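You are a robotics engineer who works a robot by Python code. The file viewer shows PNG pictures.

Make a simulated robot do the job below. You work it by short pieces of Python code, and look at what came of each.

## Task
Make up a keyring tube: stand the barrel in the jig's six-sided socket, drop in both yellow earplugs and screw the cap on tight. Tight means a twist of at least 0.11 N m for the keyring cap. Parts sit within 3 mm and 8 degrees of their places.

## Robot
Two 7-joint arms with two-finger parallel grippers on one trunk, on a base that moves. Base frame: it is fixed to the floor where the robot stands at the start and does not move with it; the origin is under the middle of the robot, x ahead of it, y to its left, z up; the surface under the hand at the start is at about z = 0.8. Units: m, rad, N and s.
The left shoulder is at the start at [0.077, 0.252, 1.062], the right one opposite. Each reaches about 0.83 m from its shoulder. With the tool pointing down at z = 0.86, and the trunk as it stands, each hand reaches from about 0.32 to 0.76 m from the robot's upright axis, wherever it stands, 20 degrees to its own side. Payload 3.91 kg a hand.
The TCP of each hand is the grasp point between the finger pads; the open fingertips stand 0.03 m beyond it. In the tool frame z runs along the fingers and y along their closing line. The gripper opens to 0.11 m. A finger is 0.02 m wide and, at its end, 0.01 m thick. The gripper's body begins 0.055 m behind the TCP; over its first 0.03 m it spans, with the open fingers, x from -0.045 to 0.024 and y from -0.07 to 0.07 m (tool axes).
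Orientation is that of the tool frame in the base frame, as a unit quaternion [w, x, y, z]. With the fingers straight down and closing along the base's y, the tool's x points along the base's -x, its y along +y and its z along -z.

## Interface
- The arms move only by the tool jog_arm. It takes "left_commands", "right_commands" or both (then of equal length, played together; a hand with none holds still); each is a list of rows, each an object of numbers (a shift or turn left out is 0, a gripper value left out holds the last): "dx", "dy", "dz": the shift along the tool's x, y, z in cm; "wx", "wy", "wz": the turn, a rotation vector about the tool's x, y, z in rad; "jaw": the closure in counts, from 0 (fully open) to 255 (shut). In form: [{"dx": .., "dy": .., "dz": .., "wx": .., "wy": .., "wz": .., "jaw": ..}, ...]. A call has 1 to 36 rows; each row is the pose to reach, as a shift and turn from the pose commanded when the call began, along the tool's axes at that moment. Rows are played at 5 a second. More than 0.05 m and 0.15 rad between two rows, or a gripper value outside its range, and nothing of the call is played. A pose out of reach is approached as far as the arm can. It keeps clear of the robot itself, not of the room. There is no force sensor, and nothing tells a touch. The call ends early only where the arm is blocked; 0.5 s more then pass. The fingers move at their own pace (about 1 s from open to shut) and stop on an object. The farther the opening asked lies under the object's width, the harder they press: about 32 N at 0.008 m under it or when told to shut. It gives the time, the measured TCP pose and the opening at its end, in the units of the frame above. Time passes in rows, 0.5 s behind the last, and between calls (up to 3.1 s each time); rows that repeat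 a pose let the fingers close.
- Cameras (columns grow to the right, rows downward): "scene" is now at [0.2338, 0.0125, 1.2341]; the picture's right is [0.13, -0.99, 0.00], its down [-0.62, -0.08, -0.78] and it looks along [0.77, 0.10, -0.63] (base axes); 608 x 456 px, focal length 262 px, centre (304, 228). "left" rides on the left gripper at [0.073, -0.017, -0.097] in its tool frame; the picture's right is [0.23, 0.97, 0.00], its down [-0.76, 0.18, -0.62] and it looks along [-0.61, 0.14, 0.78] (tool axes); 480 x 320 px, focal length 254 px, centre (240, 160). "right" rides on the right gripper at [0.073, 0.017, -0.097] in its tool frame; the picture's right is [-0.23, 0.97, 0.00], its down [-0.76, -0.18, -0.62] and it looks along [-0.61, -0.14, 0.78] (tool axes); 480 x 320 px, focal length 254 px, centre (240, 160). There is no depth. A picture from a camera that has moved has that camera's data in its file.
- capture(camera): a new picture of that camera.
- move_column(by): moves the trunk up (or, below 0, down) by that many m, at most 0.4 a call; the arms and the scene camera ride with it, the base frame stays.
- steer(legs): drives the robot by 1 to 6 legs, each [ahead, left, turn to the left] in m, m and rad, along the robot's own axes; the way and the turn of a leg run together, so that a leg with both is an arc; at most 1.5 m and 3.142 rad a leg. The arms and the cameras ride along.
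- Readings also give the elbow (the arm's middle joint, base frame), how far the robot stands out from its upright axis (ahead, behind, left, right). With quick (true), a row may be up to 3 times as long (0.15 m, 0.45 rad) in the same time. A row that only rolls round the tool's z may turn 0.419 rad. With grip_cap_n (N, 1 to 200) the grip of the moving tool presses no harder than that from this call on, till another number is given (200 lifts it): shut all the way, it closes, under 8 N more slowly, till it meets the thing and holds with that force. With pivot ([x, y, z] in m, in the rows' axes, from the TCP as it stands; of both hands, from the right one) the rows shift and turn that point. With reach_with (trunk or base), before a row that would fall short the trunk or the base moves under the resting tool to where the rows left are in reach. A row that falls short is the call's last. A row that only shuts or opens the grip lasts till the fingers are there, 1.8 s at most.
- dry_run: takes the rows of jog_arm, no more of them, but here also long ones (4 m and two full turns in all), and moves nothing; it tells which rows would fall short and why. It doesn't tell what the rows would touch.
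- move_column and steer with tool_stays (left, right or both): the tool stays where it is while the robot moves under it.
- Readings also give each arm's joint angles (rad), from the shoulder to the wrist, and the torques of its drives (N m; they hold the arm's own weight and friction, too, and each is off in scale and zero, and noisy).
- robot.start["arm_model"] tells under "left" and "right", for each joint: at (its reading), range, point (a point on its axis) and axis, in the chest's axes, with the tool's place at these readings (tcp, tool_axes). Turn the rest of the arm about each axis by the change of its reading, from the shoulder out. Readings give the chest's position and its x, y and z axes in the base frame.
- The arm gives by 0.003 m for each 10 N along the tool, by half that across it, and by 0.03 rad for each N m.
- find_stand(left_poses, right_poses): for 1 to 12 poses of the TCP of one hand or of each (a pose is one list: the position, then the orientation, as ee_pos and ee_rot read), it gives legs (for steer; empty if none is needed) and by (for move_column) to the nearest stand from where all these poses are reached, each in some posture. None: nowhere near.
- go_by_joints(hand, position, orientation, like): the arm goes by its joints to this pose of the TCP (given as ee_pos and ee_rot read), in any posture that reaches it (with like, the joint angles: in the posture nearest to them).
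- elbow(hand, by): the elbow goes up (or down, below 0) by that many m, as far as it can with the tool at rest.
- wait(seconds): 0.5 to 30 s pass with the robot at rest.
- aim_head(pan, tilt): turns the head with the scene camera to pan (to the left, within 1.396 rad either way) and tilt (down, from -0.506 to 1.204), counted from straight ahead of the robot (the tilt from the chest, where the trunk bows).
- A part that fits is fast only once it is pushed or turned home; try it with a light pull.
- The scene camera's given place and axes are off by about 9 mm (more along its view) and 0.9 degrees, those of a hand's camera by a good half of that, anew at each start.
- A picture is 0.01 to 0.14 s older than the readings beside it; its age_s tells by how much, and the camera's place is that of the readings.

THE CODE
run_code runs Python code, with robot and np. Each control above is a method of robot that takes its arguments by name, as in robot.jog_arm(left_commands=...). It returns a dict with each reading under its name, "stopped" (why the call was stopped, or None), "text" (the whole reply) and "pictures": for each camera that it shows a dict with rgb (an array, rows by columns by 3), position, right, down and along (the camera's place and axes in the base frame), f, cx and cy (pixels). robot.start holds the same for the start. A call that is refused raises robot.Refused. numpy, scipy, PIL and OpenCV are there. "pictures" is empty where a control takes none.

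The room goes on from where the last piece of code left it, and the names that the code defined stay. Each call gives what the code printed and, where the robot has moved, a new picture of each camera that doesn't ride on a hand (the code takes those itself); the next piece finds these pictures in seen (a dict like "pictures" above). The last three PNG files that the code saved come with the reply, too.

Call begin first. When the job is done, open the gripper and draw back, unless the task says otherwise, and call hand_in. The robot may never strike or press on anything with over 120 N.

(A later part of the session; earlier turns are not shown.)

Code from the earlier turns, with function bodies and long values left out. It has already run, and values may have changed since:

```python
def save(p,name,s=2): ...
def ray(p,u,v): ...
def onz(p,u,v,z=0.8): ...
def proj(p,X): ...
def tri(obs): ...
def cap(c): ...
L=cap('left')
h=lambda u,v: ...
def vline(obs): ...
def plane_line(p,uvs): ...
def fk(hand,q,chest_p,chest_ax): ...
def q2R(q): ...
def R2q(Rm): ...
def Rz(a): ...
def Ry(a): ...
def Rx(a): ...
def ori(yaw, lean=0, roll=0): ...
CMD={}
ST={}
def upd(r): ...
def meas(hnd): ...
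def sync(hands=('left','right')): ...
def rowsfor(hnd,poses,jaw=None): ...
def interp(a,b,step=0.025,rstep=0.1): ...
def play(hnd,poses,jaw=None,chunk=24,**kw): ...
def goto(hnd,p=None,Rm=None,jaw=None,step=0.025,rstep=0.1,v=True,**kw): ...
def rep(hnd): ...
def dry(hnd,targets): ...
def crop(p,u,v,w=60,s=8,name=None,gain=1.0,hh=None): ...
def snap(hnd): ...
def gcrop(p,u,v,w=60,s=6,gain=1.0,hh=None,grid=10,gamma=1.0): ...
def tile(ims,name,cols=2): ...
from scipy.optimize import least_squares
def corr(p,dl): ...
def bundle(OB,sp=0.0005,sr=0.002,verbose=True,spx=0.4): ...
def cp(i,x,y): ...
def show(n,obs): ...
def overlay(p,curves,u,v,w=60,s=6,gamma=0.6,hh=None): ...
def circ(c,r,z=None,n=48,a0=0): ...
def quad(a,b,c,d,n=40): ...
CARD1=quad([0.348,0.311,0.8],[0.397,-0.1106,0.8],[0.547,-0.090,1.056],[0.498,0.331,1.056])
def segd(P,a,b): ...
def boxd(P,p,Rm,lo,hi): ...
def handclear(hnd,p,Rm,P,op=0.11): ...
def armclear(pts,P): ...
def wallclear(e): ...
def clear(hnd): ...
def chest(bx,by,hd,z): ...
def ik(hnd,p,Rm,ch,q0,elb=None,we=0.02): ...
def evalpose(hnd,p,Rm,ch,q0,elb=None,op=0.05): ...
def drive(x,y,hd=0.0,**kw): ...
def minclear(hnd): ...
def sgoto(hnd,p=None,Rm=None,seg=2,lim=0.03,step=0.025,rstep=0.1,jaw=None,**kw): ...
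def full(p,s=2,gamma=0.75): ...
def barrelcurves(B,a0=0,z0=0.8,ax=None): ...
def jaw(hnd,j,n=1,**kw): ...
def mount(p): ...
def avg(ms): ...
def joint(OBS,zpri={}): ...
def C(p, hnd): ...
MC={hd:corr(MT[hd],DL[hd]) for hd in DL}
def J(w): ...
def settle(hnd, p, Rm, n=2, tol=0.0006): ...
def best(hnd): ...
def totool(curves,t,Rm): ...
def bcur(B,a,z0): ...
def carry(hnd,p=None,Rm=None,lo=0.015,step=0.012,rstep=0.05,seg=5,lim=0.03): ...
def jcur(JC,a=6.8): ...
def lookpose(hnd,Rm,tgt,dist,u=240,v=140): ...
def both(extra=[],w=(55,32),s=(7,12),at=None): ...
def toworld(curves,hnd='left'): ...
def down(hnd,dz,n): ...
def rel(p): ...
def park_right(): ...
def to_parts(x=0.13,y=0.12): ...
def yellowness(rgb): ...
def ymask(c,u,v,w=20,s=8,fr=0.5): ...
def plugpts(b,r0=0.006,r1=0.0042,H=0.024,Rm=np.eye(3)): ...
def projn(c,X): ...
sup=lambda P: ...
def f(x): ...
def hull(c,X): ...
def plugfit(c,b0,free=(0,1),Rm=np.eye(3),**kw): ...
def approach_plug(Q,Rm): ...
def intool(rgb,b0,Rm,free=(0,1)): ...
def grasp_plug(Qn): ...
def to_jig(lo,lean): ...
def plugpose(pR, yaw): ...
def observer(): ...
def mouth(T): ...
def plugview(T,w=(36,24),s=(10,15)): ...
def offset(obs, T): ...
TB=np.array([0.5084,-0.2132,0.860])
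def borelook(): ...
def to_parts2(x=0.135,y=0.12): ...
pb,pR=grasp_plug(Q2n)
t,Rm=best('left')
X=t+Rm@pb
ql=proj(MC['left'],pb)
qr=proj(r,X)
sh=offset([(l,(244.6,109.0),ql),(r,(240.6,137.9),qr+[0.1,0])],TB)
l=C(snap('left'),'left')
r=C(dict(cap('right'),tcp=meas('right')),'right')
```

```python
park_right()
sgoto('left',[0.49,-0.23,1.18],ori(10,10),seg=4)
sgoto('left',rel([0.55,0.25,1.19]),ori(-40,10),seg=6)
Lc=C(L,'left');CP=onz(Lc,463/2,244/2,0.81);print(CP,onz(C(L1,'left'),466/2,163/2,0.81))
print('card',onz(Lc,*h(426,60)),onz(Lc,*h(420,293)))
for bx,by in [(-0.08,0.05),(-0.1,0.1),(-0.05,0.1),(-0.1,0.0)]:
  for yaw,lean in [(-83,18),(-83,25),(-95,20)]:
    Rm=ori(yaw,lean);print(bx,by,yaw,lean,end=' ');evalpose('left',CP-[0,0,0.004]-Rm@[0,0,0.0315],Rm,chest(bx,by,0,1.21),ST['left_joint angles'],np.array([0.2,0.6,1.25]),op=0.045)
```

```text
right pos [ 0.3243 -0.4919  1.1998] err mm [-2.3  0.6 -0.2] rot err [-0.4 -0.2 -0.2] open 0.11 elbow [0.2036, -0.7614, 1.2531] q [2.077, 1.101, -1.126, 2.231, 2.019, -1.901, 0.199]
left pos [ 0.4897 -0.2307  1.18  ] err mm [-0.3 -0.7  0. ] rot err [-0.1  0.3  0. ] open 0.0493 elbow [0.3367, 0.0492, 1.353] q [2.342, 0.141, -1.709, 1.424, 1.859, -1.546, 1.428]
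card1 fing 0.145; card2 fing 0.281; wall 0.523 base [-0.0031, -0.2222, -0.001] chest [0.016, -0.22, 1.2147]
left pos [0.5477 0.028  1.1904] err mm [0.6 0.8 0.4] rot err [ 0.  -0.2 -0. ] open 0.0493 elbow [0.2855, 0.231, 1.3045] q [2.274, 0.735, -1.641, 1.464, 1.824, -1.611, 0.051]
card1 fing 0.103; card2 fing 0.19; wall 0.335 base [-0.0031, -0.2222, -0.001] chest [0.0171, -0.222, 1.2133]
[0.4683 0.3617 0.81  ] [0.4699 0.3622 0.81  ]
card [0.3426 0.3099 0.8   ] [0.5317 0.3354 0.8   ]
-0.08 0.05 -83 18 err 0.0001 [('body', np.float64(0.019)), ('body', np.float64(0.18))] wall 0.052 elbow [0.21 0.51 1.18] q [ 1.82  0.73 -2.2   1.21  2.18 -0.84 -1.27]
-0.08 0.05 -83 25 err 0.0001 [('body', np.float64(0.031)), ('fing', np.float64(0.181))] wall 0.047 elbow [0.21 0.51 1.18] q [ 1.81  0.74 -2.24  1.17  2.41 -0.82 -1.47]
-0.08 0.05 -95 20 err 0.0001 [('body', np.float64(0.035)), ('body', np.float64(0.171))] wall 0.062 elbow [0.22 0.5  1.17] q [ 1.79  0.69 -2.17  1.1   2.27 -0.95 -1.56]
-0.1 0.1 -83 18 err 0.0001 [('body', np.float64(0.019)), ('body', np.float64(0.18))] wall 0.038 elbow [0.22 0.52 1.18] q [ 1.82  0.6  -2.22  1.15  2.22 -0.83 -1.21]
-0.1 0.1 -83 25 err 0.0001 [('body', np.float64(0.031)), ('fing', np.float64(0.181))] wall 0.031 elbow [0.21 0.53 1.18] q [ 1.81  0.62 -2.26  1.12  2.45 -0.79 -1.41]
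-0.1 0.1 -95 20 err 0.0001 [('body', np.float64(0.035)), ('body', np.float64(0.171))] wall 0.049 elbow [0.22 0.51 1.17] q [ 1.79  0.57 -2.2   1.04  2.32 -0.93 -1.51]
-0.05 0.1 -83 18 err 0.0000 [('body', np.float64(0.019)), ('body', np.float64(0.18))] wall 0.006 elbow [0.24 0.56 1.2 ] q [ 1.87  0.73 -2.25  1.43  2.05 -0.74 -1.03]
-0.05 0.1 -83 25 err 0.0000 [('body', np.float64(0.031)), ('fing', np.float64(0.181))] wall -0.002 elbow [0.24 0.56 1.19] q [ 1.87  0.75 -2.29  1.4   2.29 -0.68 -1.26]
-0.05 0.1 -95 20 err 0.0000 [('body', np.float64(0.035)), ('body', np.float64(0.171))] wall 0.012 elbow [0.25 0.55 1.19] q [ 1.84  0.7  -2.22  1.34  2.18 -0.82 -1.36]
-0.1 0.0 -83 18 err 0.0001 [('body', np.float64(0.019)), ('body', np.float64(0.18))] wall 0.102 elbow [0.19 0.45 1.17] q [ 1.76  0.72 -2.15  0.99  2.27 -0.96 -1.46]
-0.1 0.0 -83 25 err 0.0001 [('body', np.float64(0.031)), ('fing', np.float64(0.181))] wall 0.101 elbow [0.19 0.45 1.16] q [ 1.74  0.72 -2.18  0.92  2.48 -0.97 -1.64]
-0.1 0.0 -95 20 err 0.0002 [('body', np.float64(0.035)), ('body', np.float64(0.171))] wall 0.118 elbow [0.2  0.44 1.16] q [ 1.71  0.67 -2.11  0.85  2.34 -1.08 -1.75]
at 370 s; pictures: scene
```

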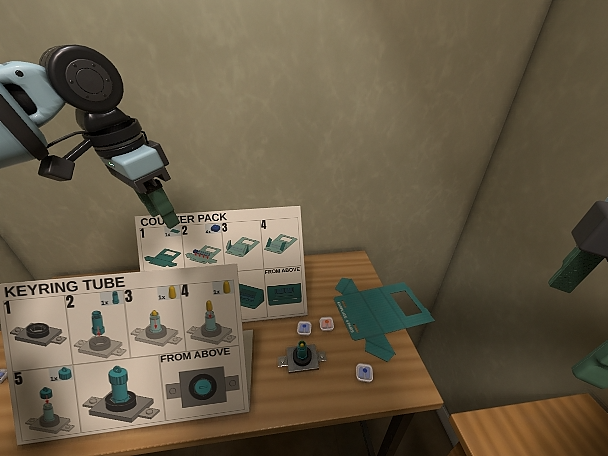

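```python
drive(-0.10,0.03);clear('left')
sgoto('left',[0.49,0.36,1.15],ori(-80,10),seg=2)
sgoto('left',[0.49,0.41,1.05],ori(-90,10),seg=2)
sgoto('left',[0.475,0.41,0.92],ori(-92,10),seg=2)
K0=C(snap('left'),'left');full(K0).save('a.png')
```

```text
base [-0.1026, 0.0334, -0.001] None [0.6, 0.28, 0.523, 0.609]
card1 fing 0.106; card2 fing 0.274; wall 0.072 base [-0.1026, 0.0334, -0.001] chest [-0.0794, 0.03, 1.2123]
left pos [0.4913 0.3597 1.1523] err mm [ 1.3 -0.3  2.3] rot err [-0.3 -0.1  0. ] open 0.0493 elbow [0.1984, 0.4823, 1.2711] q [2.126, 0.737, -1.59, 1.131, 1.824, -1.676, -0.969]
card1 fing 0.07; card2 fing 0.247; wall 0.072 base [-0.1026, 0.0335, -0.001] chest [-0.0816, 0.0303, 1.2156]
left pos [0.4888 0.4097 1.0516] err mm [-1.2 -0.3  1.6] rot err [-0.3  0.1  0.1] open 0.0493 elbow [0.1855, 0.5046, 1.2279] q [1.974, 0.819, -1.628, 1.115, 1.792, -1.55, -1.272]
card1 fing 0.064; card2 body 0.241; wall 0.049 base [-0.1026, 0.0335, -0.001] chest [-0.0803, 0.0313, 1.2147]
left pos [0.4748 0.4076 0.919 ] err mm [-0.2 -2.4 -1. ] rot err [-0.2  0.2  0.2] open 0.0493 elbow [0.181, 0.5086, 1.1711] q [1.747, 0.833, -1.653, 1.148, 1.737, -1.314, -1.323]
card1 body 0.048; card2 body 0.209; wall 0.045 base [-0.1026, 0.0335, -0.001] chest [-0.0804, 0.0311, 1.2147]
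at 383 s; pictures: scene, a.png
```

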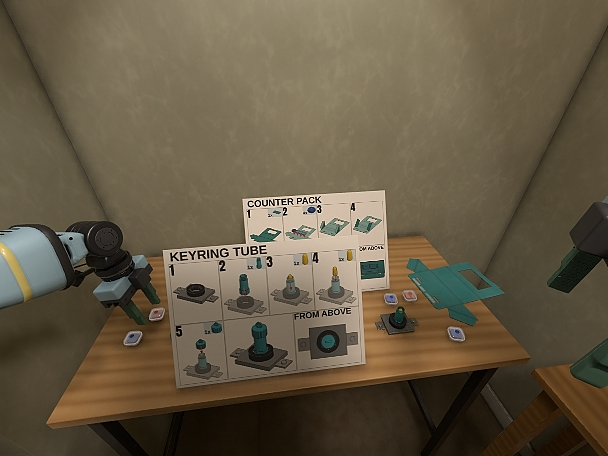

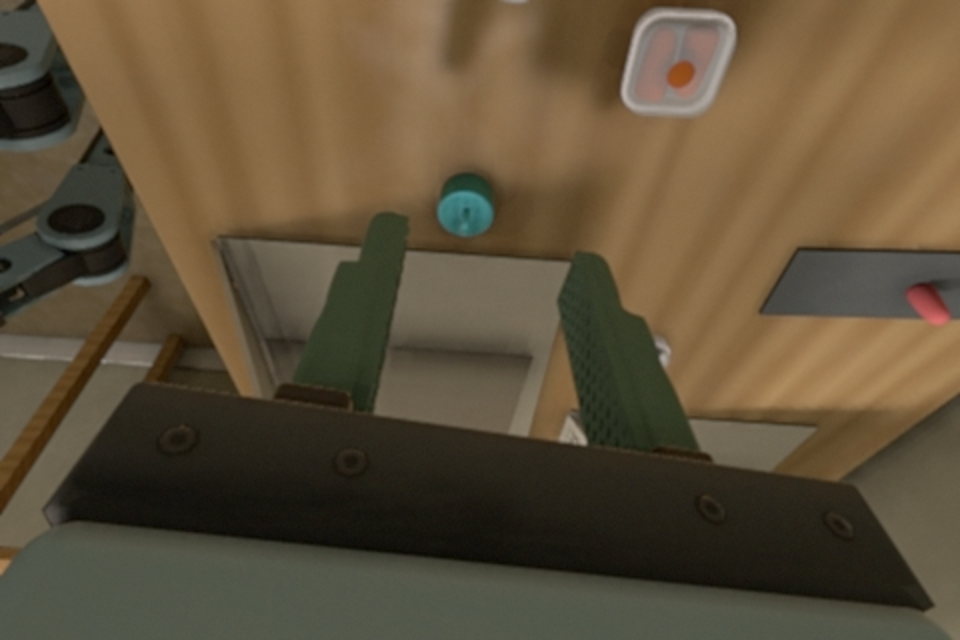

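```python
sgoto('left',[0.47,0.42,0.88],ori(-55,10),seg=2);K1=C(snap('left'),'left')
RC_=ori(-92,18)
sgoto('left',[0.47,0.385,0.875],RC_,seg=2);K2=C(snap('left'),'left')
CP=onz(K0,233,106,0.816);print(CP)
def ccur(CP,r=0.0125,H=0.016,z0=0.8): return [(circ(CP,r,z0),'yellow'),(circ(CP,r,z0+H),'red')]
tile([overlay(c,ccur(CP),*proj(c,CP-[0,0,0.005]),w=30,s=10) for c in (K0,K1,K2)],'a.png',3)
```

```text
left pos [0.4689 0.4177 0.8803] err mm [-1.1 -2.3  0.3] rot err [-0.2 -0.1  0. ] open 0.0493 elbow [0.1688, 0.5239, 1.1628] q [1.714, 0.894, -1.714, 1.25, 1.66, -1.121, -0.632]
card1 body 0.026; card2 fing 0.238; wall 0.03 base [-0.1026, 0.0335, -0.001] chest [-0.08, 0.0296, 1.2129]
left pos [0.4713 0.3836 0.8762] err mm [ 1.3 -1.4  1.2] rot err [ 0.   0.2 -0.2] open 0.0493 elbow [0.1814, 0.4998, 1.1464] q [1.635, 0.801, -1.609, 1.087, 1.838, -1.23, -1.41]
card1 body 0.037; card2 body 0.189; wall 0.053 base [-0.1026, 0.0335, -0.001] chest [-0.0801, 0.0308, 1.214]
[0.47   0.3654 0.816 ]
a.png 0 at (0, 0) origin (203, 73, 10)
a.png 1 at (600, 0) origin (168, 98, 10)
a.png 2 at (1200, 0) origin (214, 72, 10)
at 390 s; pictures: scene, a.png
```

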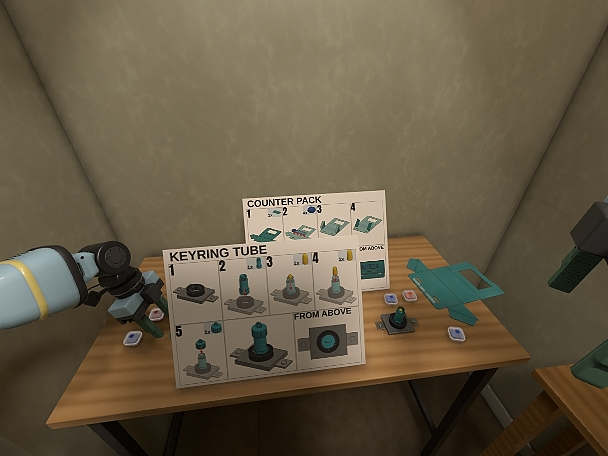

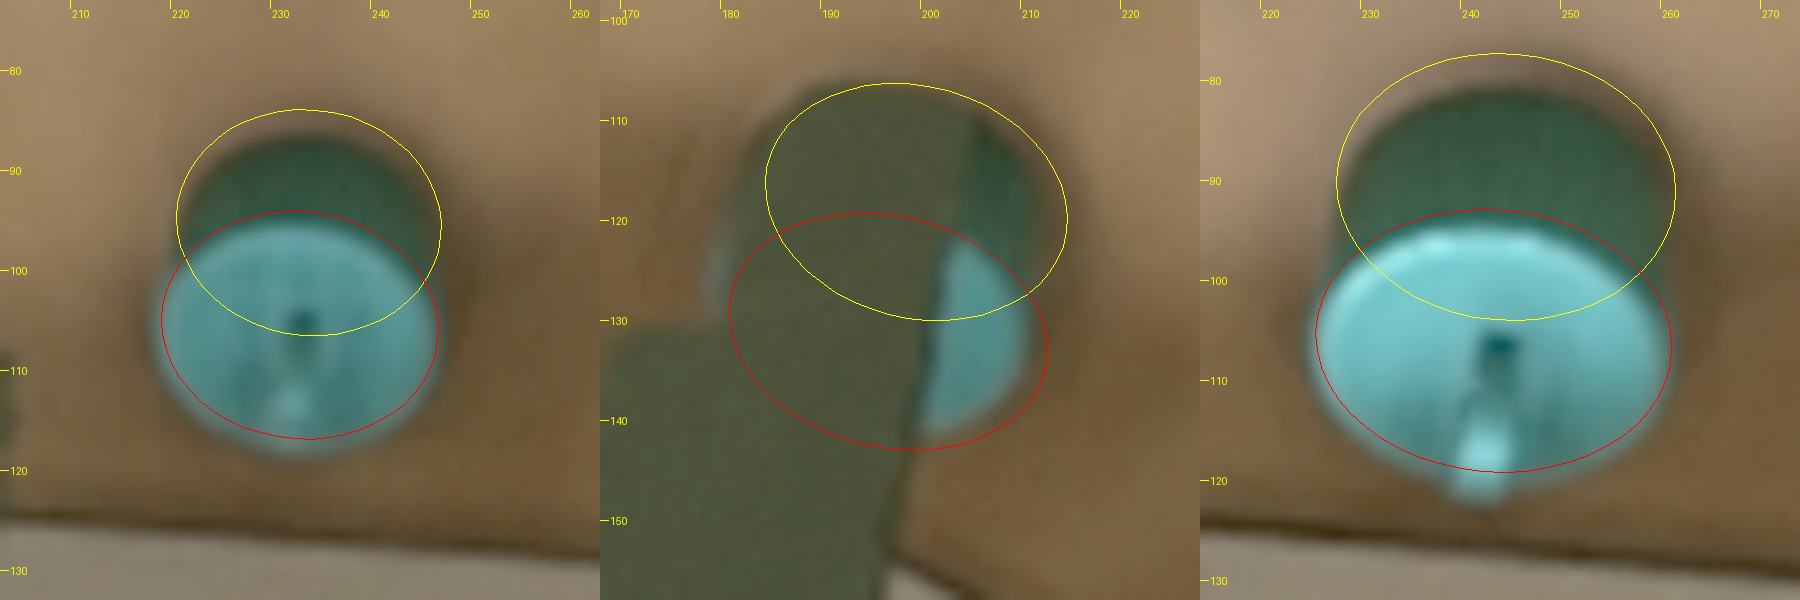

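```python
def f(x):
    c=np.array([x[0],x[1],0]);r,H=x[2:4];e=[]
    for K,(umin,umax,vmin,vmax,vb) in ((K0,(218.3,247.1,95.2,118.6,86.3)),(K2,(224.7,261.1,94.5,120.9,80.6))):
        T=projn(K,np.array(circ(c,r,0.8+H)));Bm=projn(K,np.array(circ(c,r,0.8)))
        e+=[T[:,0].min()-umin,T[:,0].max()-umax,T[:,1].min()-vmin,T[:,1].max()-vmax,Bm[:,1].min()-vb]
    T=projn(K1,np.array(circ(c,r,0.8+H)));e.append(T[:,0].max()-210.9);return e
s_=least_squares(f,[0.47,0.363,0.0125,0.015],x_scale=0.001,diff_step=1e-4);print(s_.x,np.round(s_.fun,1))
CP=np.array([s_.x[0],s_.x[1],0.8]);CR,CH=s_.x[2:]
G=CP+[0,0,0.0055]-RC_@[0.001,0,0.0315];print(G,handclear('left',G,RC_,CARD1,0.05))
off=CMD['left'][0]-best('left')[0]
sgoto('left',G+off-RC_@[0,0,0.02],RC_,step=0.01,seg=3)
off=CMD['left'][0]-best('left')[0]
sgoto('left',G+off,RC_,step=0.005,seg=4)
K3=C(snap('left'),'left');t,Rr=best('left');print(t-G,Rr.T@(CP+[0,0,0.0055]-t))
overlay(K3,ccur(CP,CR,CH),245,135,w=55,s=7).save('a.png')
```

```text
[0.4701 0.3622 0.013  0.0143] [ 0.1 -0.2  0.3  0.2  0.2 -0.  -0.  -0.3 -0.  -0.2  0.2]
[0.4705 0.371  0.8358] {'fing': np.float64(0.06313533336353216), 'body': np.float64(0.02822600292042358), 'cam': np.float64(0.1008073476273238), 'wrist': np.float64(0.03833519955773334)}
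left pos [0.4702 0.3779 0.8551] err mm [ 0.3 -0.2  0.7] rot err [ 0.1  0.2 -0.1] open 0.0493 elbow [0.1854, 0.4932, 1.1307] q [1.595, 0.773, -1.606, 1.056, 1.829, -1.199, -1.421]
card1 body 0.033; card2 body 0.18; wall 0.061 base [-0.1026, 0.0335, -0.001] chest [-0.08, 0.0308, 1.214]
left pos [0.4704 0.3692 0.8349] err mm [-0.  -2.  -0.5] rot err [ 0.1  0.2 -0.1] open 0.0493 elbow [0.1902, 0.4836, 1.1254] q [1.588, 0.745, -1.646, 1.031, 1.85, -1.154, -1.429]
card1 body 0.026; card2 body 0.168; wall 0.07 base [-0.1026, 0.0335, -0.001] chest [-0.0794, 0.0299, 1.2119]
[-0.0005 -0.0013 -0.0009] [0.0019 0.0005 0.0302]
at 393 s; pictures: scene, a.png
```

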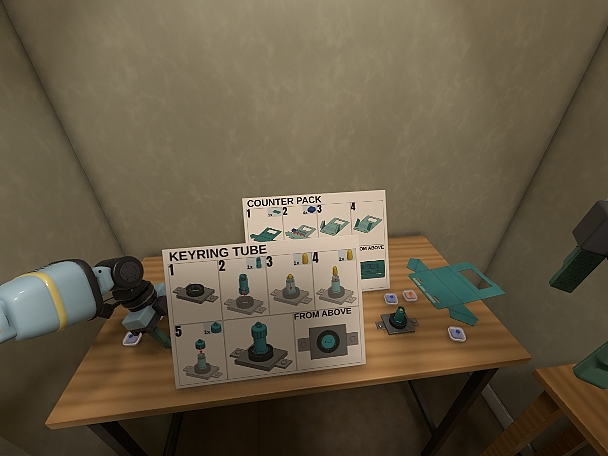

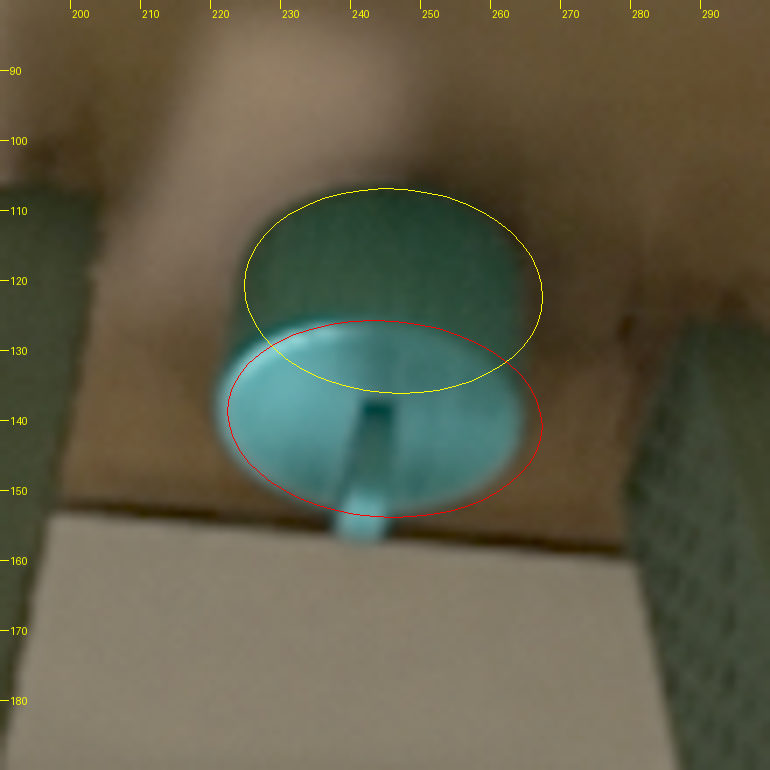

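```python
goto('left',CMD['left'][0]+RC_@[0,-0.0006,0],v=False)
print(jaw('left',J(0.031)));print(jaw('left',255,n=3))
p=snap('left');t,Rr=best('left');CR=0.0127
cb=Rr.T@(CP-t);cb[1]=0;cR=Rr.T;print(cb)
def capT(cb,cR): return [([cb+cR@X for X in circ([0,0,0],CR,z)],col) for z,col in((0,'yellow'),(CH,'red'))]
a=overlay(dict(MC['left'],rgb=p['rgb']),capT(cb,cR),245,135,w=45,s=8)
goto('left',CMD['left'][0]+[0,0.001,0.005],step=0.003);upd(robot.wait(seconds=2));p=snap('left');print(ST['left_opening'])
b=overlay(dict(MC['left'],rgb=p['rgb']),capT(cb,cR),245,135,w=45,s=8);tile([a,b],'a.png')
```

```text
0.0313
0.0246
[0.0029 0.     0.0353]
left pos [0.471  0.3714 0.8402] err mm [ 1.2 -0.8 -0.2] rot err [ 0.1  0.2 -0.1] open 0.0246 elbow [0.1919, 0.4891, 1.1271] q [1.595, 0.756, -1.642, 1.047, 1.847, -1.161, -1.421]
0.0246
a.png 0 at (0, 0) origin (200, 90, 8)
a.png 1 at (720, 0) origin (200, 90, 8)
at 399 s; pictures: scene, a.png
```

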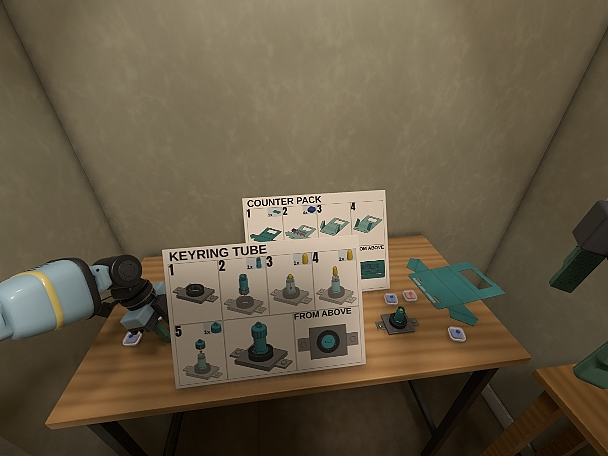

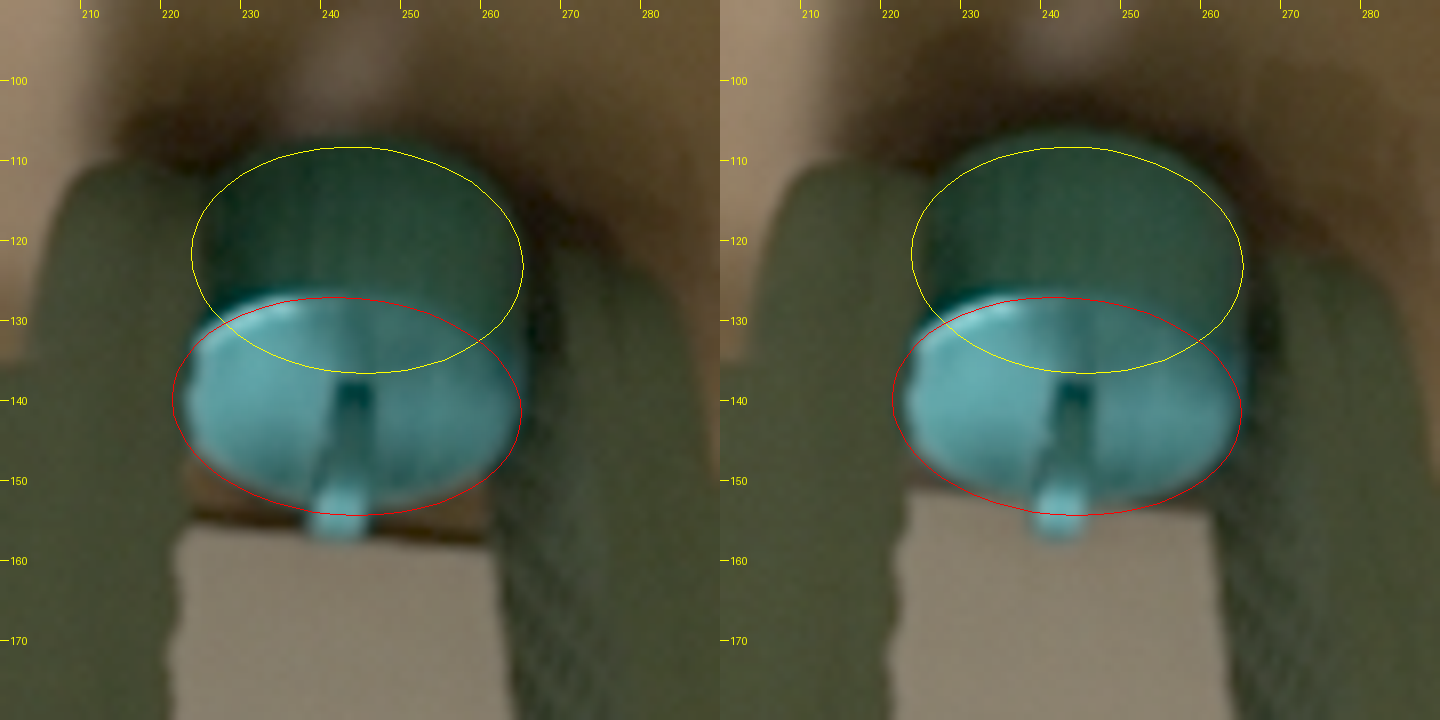

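```python
cb=cb+[0.0007,0,0.0006]
carry('left',CMD['left'][0]+[0,0.012,0.04],lo=0.02,step=0.008)
carry('left',[0.485,0.395,1.05],ori(-90,18),lo=0.02,seg=4)
carry('left',[0.49,0.37,1.17],ori(-80,18),lo=0.02,seg=4)
carry('left',[0.48,0.22,1.19],ori(-30,18),lo=0.02,seg=5,step=0.015)
drive(0.0,-0.22);print(ST['left_opening'])
carry('left',[0.50,-0.23,1.16],ori(20,18),step=0.015,lo=0.02)
p=snap('left');overlay(dict(MC['left'],rgb=p['rgb']),capT(cb,cR),245,135,w=45,s=8).save('a.png')
ch=(np.array(ST['chest position']),ST['chest axes'])
for yaw in (75,65,45,20,0,-10,-20):
    Rm=plugpose(cR,yaw);print(yaw,end=' ');evalpose('left',TB-[0,0,0.005]-Rm@cb,Rm,ch,ST['left_joint angles'],np.array([0.37,0.04,1.23]),op=0.03)
```

```text
left pos [0.4706 0.3834 0.8821] err mm [ 0.8 -0.8  1.7] rot err [ 0.1  0.2 -0.1] open 0.0246 elbow [0.1803, 0.5036, 1.1441] q [1.655, 0.812, -1.614, 1.11, 1.838, -1.236, -1.395]
card1 body 0.036; card2 body 0.19; wall 0.051 base [-0.1026, 0.0335, -0.001] chest [-0.0795, 0.0299, 1.2119]
left pos [0.4857 0.394  1.05  ] err mm [ 0.7 -1.   0. ] rot err [ 0.1  0.1 -0.1] open 0.0246 elbow [0.1828, 0.5091, 1.219] q [1.941, 0.843, -1.573, 1.133, 1.885, -1.525, -1.281]
card1 fing 0.045; card2 body 0.239; wall 0.043 base [-0.1026, 0.0335, -0.001] chest [-0.0803, 0.0302, 1.2129]
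left pos [0.4917 0.3683 1.1699] err mm [ 1.7 -1.7 -0.1] rot err [ 0.1  0.  -0.1] open 0.0246 elbow [0.1899, 0.493, 1.2651] q [2.14, 0.773, -1.529, 1.089, 1.904, -1.679, -1.018]
card1 fing 0.09; card2 fing 0.264; wall 0.062 base [-0.1026, 0.0335, -0.001] chest [-0.0799, 0.0304, 1.2118]
left pos [0.4789 0.2191 1.1899] err mm [-1.1 -0.9 -0.1] rot err [-0.   0.  -0.2] open 0.0246 elbow [0.2092, 0.4531, 1.3116] q [2.271, 0.628, -1.651, 1.454, 1.763, -1.447, 0.311]
card1 fing 0.103; card2 fing 0.242; wall 0.102 base [-0.1026, 0.0335, -0.001] chest [-0.0795, 0.0312, 1.2128]
base [0.0023, -0.2239, 0.003] None [0.616, 0.28, 0.494, 0.608]
0.0246
left pos [ 0.5004 -0.2277  1.1596] err mm [ 0.4  2.3 -0.4] rot err [ 0.3 -0.2 -0. ] open 0.0246 elbow [0.3428, 0.0411, 1.3467] q [2.332, 0.122, -1.738, 1.503, 1.703, -1.538, 1.688]
card1 fing 0.136; card2 fing 0.255; wall 0.531 base [0.0023, -0.2239, 0.003] chest [0.0208, -0.2223, 1.2158]
75 err 0.0000 [('fore', np.float64(0.084)), ('fing', np.float64(0.105))] wall 0.599 elbow [ 0.37 -0.02  1.2 ] q [ 1.89 -0.08 -2.05  1.19  1.58 -1.39  2.59]
65 err 0.0000 [('body', np.float64(0.074)), ('fing', np.float64(0.106))] wall 0.591 elbow [ 0.37 -0.02  1.2 ] q [ 1.9  -0.06 -2.05  1.26  1.53 -1.36  2.48]
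45 err 0.0000 [('body', np.float64(0.053)), ('fing', np.float64(0.109))] wall 0.575 elbow [0.37 0.   1.21] q [ 1.93 -0.01 -2.07  1.39  1.44 -1.27  2.24]
20 err 0.0000 [('body', np.float64(0.043)), ('fing', np.float64(0.117))] wall 0.552 elbow [0.37 0.02 1.22] q [ 1.97  0.06 -2.1   1.52  1.35 -1.13  1.91]
0 err 0.0000 [('body', np.float64(0.041)), ('fing', np.float64(0.12))] wall 0.534 elbow [0.37 0.04 1.23] q [ 2.    0.11 -2.14  1.59  1.32 -0.99  1.61]
-10 err 0.0000 [('body', np.float64(0.033)), ('fing', np.float64(0.116))] wall 0.526 elbow [0.37 0.05 1.24] q [ 2.02  0.13 -2.16  1.62  1.32 -0.92  1.45]
-20 err 0.0000 [('body', np.float64(0.027)), ('fing', np.float64(0.112))] wall 0.520 elbow [0.37 0.06 1.24] q [ 2.03  0.15 -2.19  1.63  1.34 -0.84  1.26]
at 425 s; pictures: scene, a.png
```

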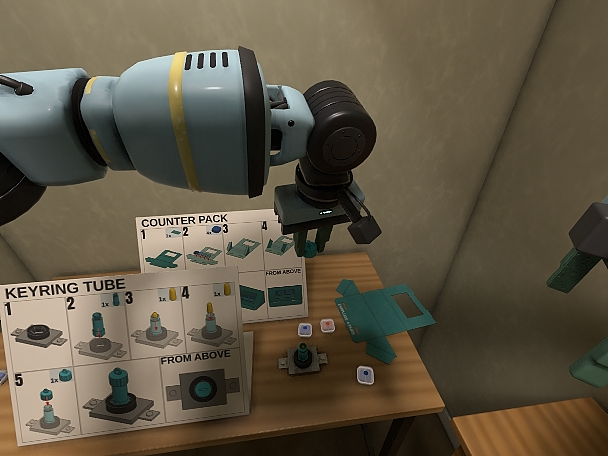

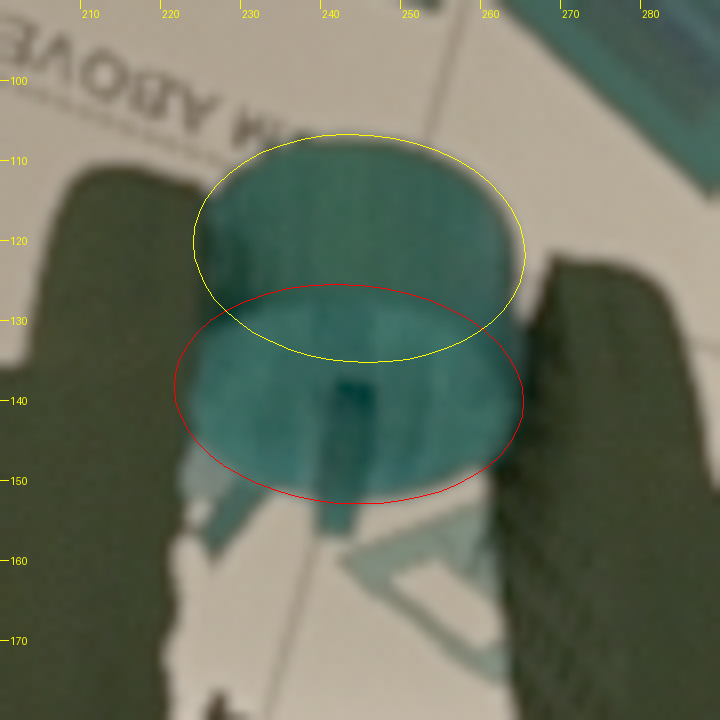

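```python
RI=plugpose(cR,22)
carry('left',TB+[0,0,0.05]-RI@cb,RI,lo=0.02,step=0.015,seg=4)
off=CMD['left'][0]-best('left')[0]
carry('left',TB+[0,0,0.012]-RI@cb+off,RI,lo=0.02,step=0.008,seg=5)
observer()
def capview(T,w=(42,28),s=(9,13),name='a.png'):
    l=C(snap('left'),'left');r=C(dict(cap('right'),tcp=meas('right')),'right');t,Rm=best('left')
    cv_=[([t+Rm@X for X in c],col) for c,col in capT(cb,cR)]
    tile([overlay(c,mouth(T)[:1]+[(circ(T,0.0103,T[2]-0.0095),'orange')]+cv_,*proj(c,T+[0,0,0.005]),w=ww,s=ss) for c,ww,ss in zip((l,r),w,s)],name);print('cap base',t+Rm@cb,'tilt',np.round(np.degrees((Rm@cR)[:2,2]),1),'mouth',T);return l,r
l,r=capview(TB)
```

```text
left pos [ 0.5017 -0.2126  0.9447] err mm [ 0.4  3.4 -0.6] rot err [-0.3 -0.1  0.2] open 0.0246 elbow [0.3721, 0.0398, 1.2406] q [2.042, 0.113, -1.993, 1.592, 1.398, -1.251, 1.916]
card1 body 0.045; card2 fing 0.144; wall 0.536 base [0.0023, -0.2239, 0.003] chest [0.0226, -0.2228, 1.2131]
left pos [ 0.5034 -0.2168  0.9079] err mm [ 1.8  1.9 -0.2] rot err [-0.2 -0.   0.3] open 0.0246 elbow [0.3742, 0.0318, 1.2218] q [1.977, 0.08, -2.039, 1.543, 1.349, -1.201, 1.934]
card1 body 0.043; card2 fing 0.124; wall 0.546 base [0.0023, -0.2239, 0.003] chest [0.0228, -0.2225, 1.2126]
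right pos [ 0.5361 -0.315   0.8975] err mm [1.9 1.4 0.7] rot err [ 0.3  0.1 -0.1] open 0.11 elbow [0.3211, -0.5968, 1.0759] q [1.431, 0.473, -1.26, 1.175, 1.89, -1.325, -1.421]
a.png 0 at (0, 0) origin (206, 71, 9)
a.png 1 at (756, 0) origin (213, 110, 13)
cap base [ 0.5091 -0.2141  0.873 ] tilt [-0.   0.2] mouth [ 0.5084 -0.2132  0.86  ]
at 437 s; pictures: scene, a.png
```

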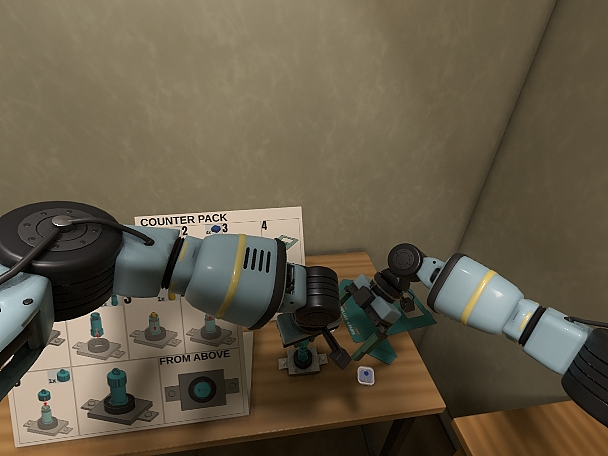

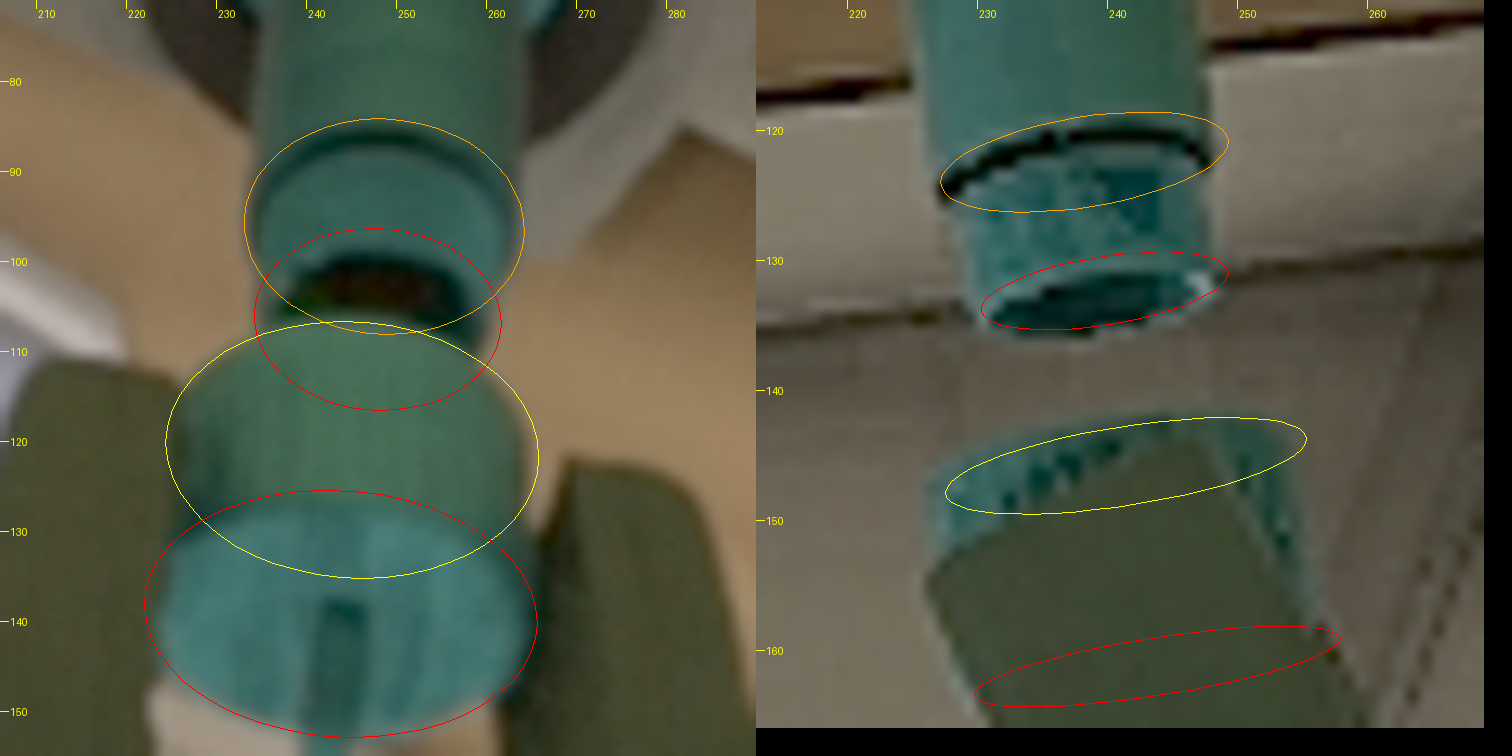

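```python
cb=cb-[0.0006,0,0]
ql=proj(MC['left'],cb)
sh=offset([(l,(247.7,107.5),ql),(r,(238.8,133.1),(239.7,145.2))],TB)
goto('left',CMD['left'][0]+sh+[0,0,-0.009],step=0.004)
l,r=capview(TB)
```

```text
shift mm [-1.1055  0.7425] per camera [1.2266 0.8849]
left pos [ 0.5011 -0.2165  0.8996] err mm [0.6 1.5 0.5] rot err [-0.2  0.1  0.3] open 0.0246 elbow [0.3734, 0.0307, 1.2142] q [1.965, 0.079, -2.046, 1.541, 1.335, -1.194, 1.943]
a.png 0 at (0, 0) origin (203, 83, 9)
a.png 1 at (756, 0) origin (213, 110, 13)
cap base [ 0.5079 -0.2137  0.8639] tilt [-0.   0.2] mouth [ 0.5084 -0.2132  0.86  ]
at 439 s; pictures: scene, a.png
```

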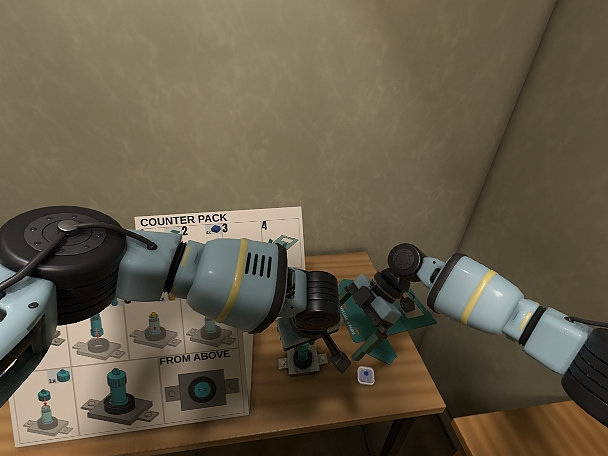

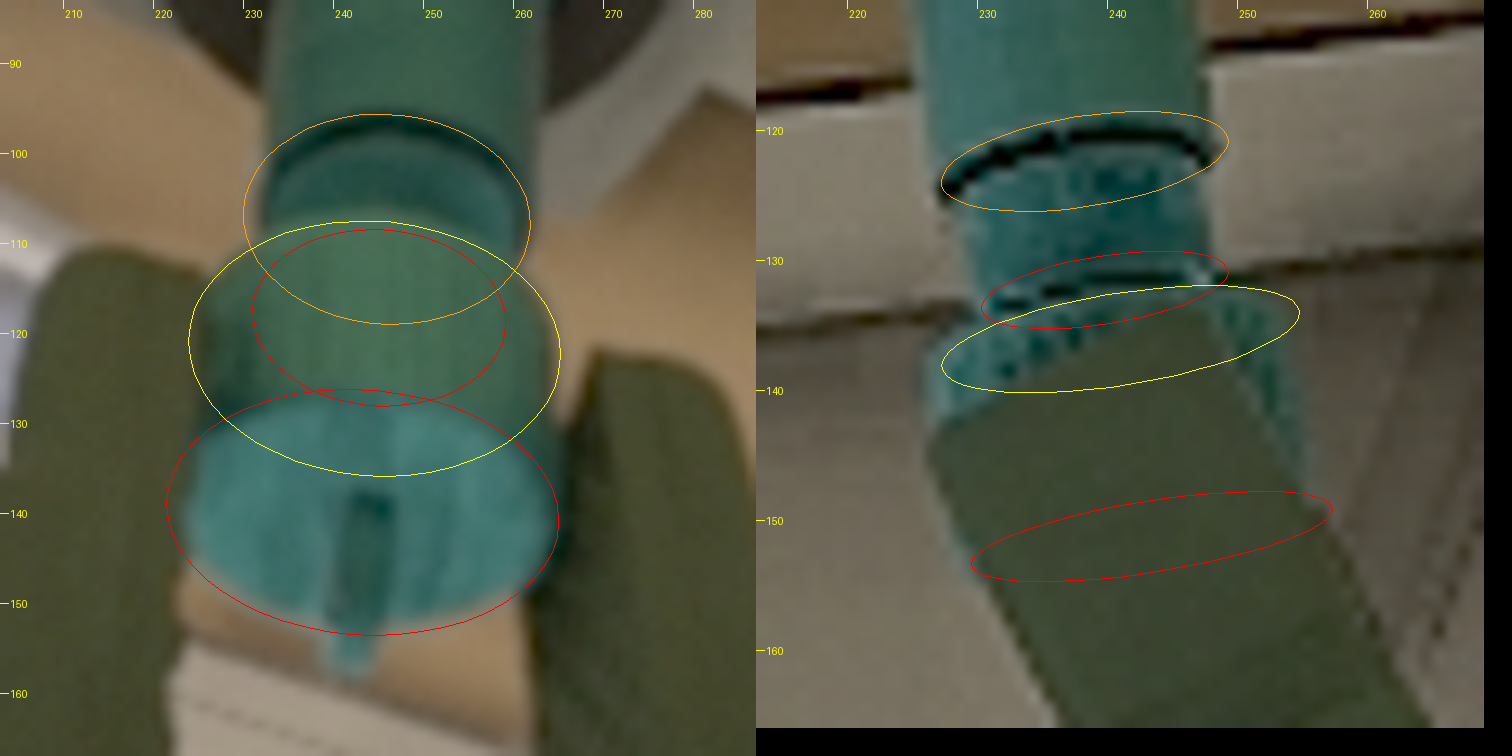

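```python
sh=offset([(l,(246.2,118.5),proj(MC['left'],cb)),(r,(238.8,133.1),(239.6,135.7))],TB)
goto('left',CMD['left'][0]+sh,step=0.004,v=False)
down('left',0.0015,5)
l,r=capview(TB)
```

```text
shift mm [0.1072 1.0144] per camera [ 0.7925 -0.3572]
cmd z 0.8976 meas [ 0.5004 -0.215   0.8985] lag mm [-0.2  2.   0.9] tq [19.79, 0.38, 7.38, -0.47, -0.23, 0.02, -0.08] 0.0246
cmd z 0.8961 meas [ 0.501  -0.2149  0.8963] lag mm [0.4 2.1 0.2] tq [19.91, 0.66, 7.57, -0.34, -0.25, 0.03, -0.06] 0.0246
cmd z 0.8946 meas [ 0.5015 -0.2158  0.8957] lag mm [0.9 1.1 1.1] tq [19.9, 0.74, 7.53, -0.54, -0.24, 0.05, -0.07] 0.0246
cmd z 0.8931 meas [ 0.5008 -0.2158  0.8936] lag mm [0.2 1.1 0.5] tq [19.84, 1.12, 7.36, -0.23, -0.21, 0.02, -0.06] 0.0246
cmd z 0.8916 meas [ 0.5005 -0.2154  0.8924] lag mm [-0.1  1.5  0.8] tq [20.07, 0.39, 7.34, -0.43, -0.23, 0.01, -0.07] 0.0246
a.png 0 at (0, 0) origin (201, 90, 9)
a.png 1 at (756, 0) origin (213, 110, 13)
cap base [ 0.5082 -0.2126  0.8575] tilt [-0.   0.2] mouth [ 0.5084 -0.2132  0.86  ]
at 445 s; pictures: scene, a.png
```

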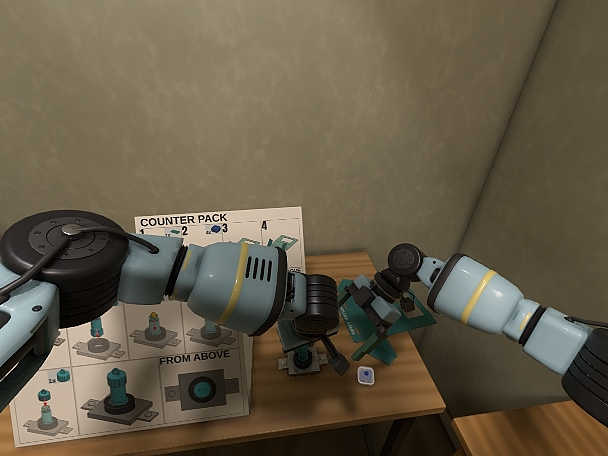

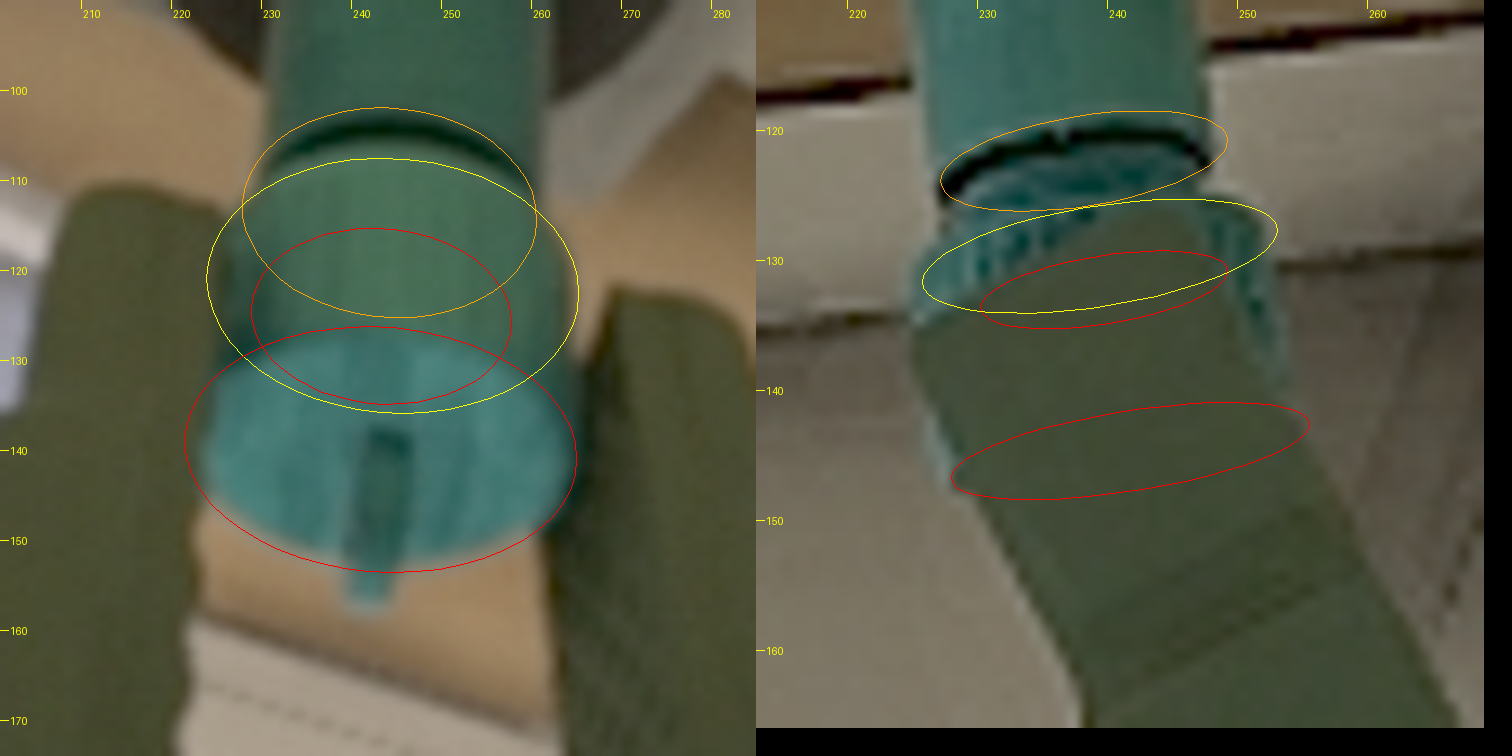

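```python
for k in range(6):
    down('left',0.001,1)
    if ST['left_joint torques'][0]<18.6: break
l,r=capview(TB)
```

```text
cmd z 0.8906 meas [ 0.5006 -0.2151  0.8909] lag mm [-0.   1.9  0.3] tq [20.18, 0.37, 7.53, -0.19, -0.25, 0.03, -0.07] 0.0246
cmd z 0.8896 meas [ 0.5005 -0.2151  0.8908] lag mm [-0.1  1.9  1.2] tq [19.08, 0.3, 6.77, 0.07, -0.08, 0.11, -0.06] 0.0246
cmd z 0.8886 meas [ 0.5004 -0.2149  0.8905] lag mm [-0.2  2.1  1.8] tq [17.92, 0.41, 5.89, 0.02, 0.03, 0.22, -0.09] 0.0246
a.png 0 at (0, 0) origin (200, 92, 9)
a.png 1 at (756, 0) origin (212, 110, 13)
cap base [ 0.5081 -0.2119  0.8554] tilt [-0.1  0. ] mouth [ 0.5084 -0.2132  0.86  ]
at 448 s; pictures: scene, a.png
```

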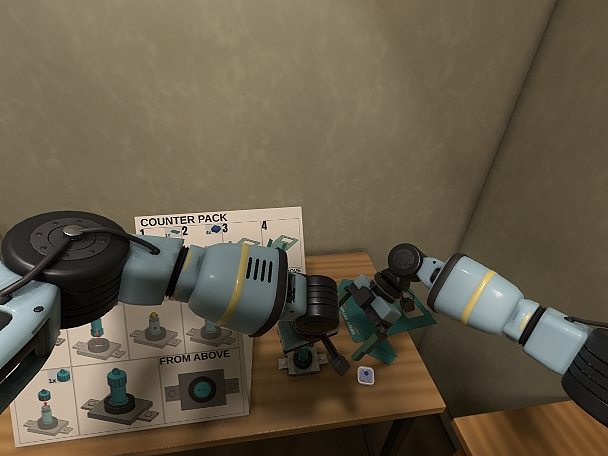

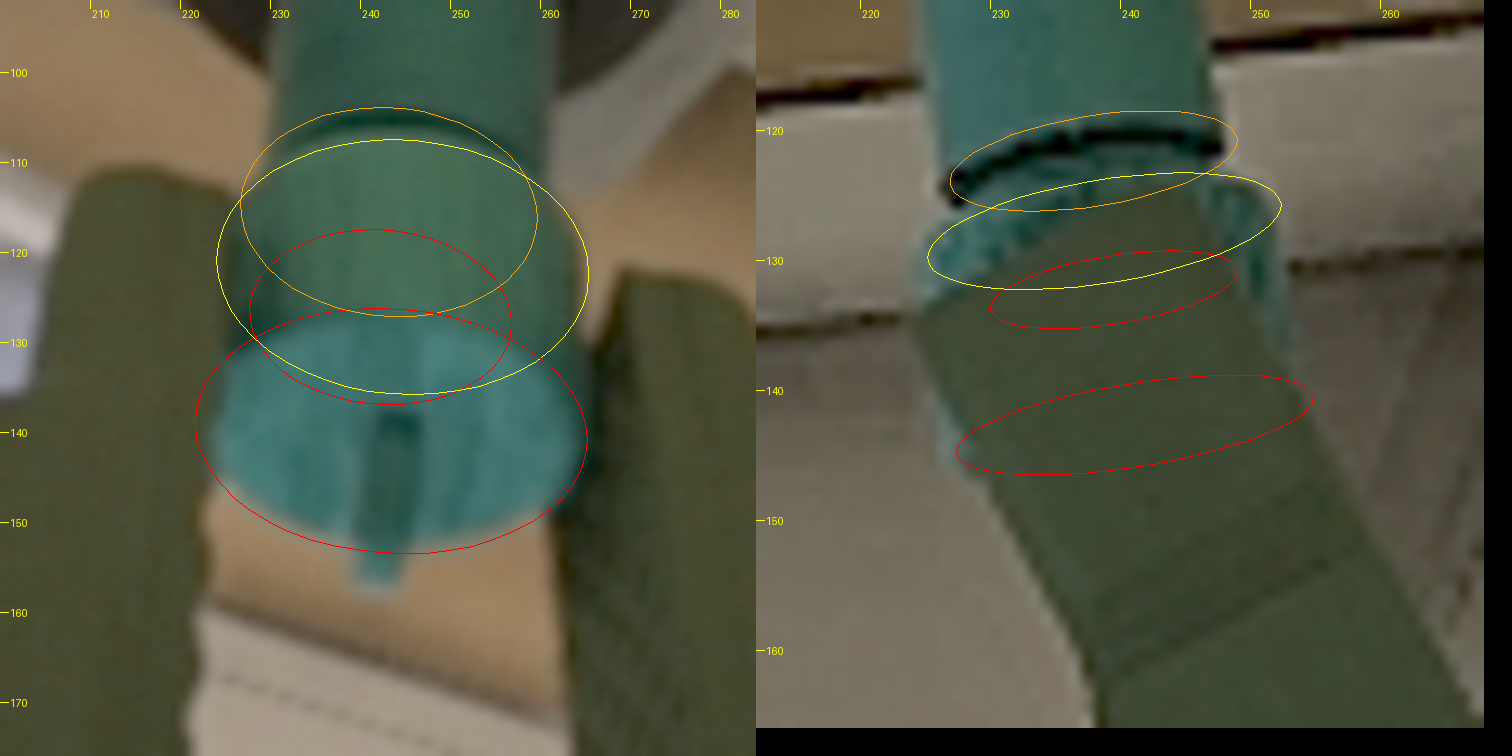

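```python
def twist(hnd,deg,piv,dz=0.0,per=5):
    p0,R0=CMD[hnd];c=p0+R0@piv;n=max(1,int(np.ceil(abs(deg)/per)));ps=[]
    for k in range(1,n+1):
        Rm=Rz(deg*k/n)@R0;ps.append((c-Rm@piv+[0,0,dz*k/n],Rm))
    return play(hnd,ps)
for k in range(3):
    twist('left',-10,cb,dz=-0.0001,per=3.4);upd(robot.wait(seconds=0.5));t,Rm=best('left');print(t+Rm@cb,ST['left_joint torques'],ST['left_opening'])
clear('left')
l,r=capview(TB)
```

```text
[ 0.5075 -0.2125  0.8556] [17.49, 0.64, 6.09, 0.32, 0.23, 0.2, -0.08] 0.0246
[ 0.5079 -0.2129  0.8552] [17.61, 0.71, 6.24, -0.07, 0.04, 0.2, -0.07] 0.0246
[ 0.5071 -0.2129  0.8553] [18.32, 0.13, 7.07, 0.02, -0.08, 0.49, -0.06] 0.0246
card1 body 0.035; card2 fing 0.119; wall 0.52 base [0.0023, -0.2239, 0.003] chest [0.0239, -0.2226, 1.2118]
a.png 0 at (0, 0) origin (201, 94, 9)
a.png 1 at (756, 0) origin (212, 109, 13)
cap base [ 0.5071 -0.2129  0.8553] tilt [-0.2 -0.4] mouth [ 0.5084 -0.2132  0.86  ]
at 453 s; pictures: scene, a.png
```

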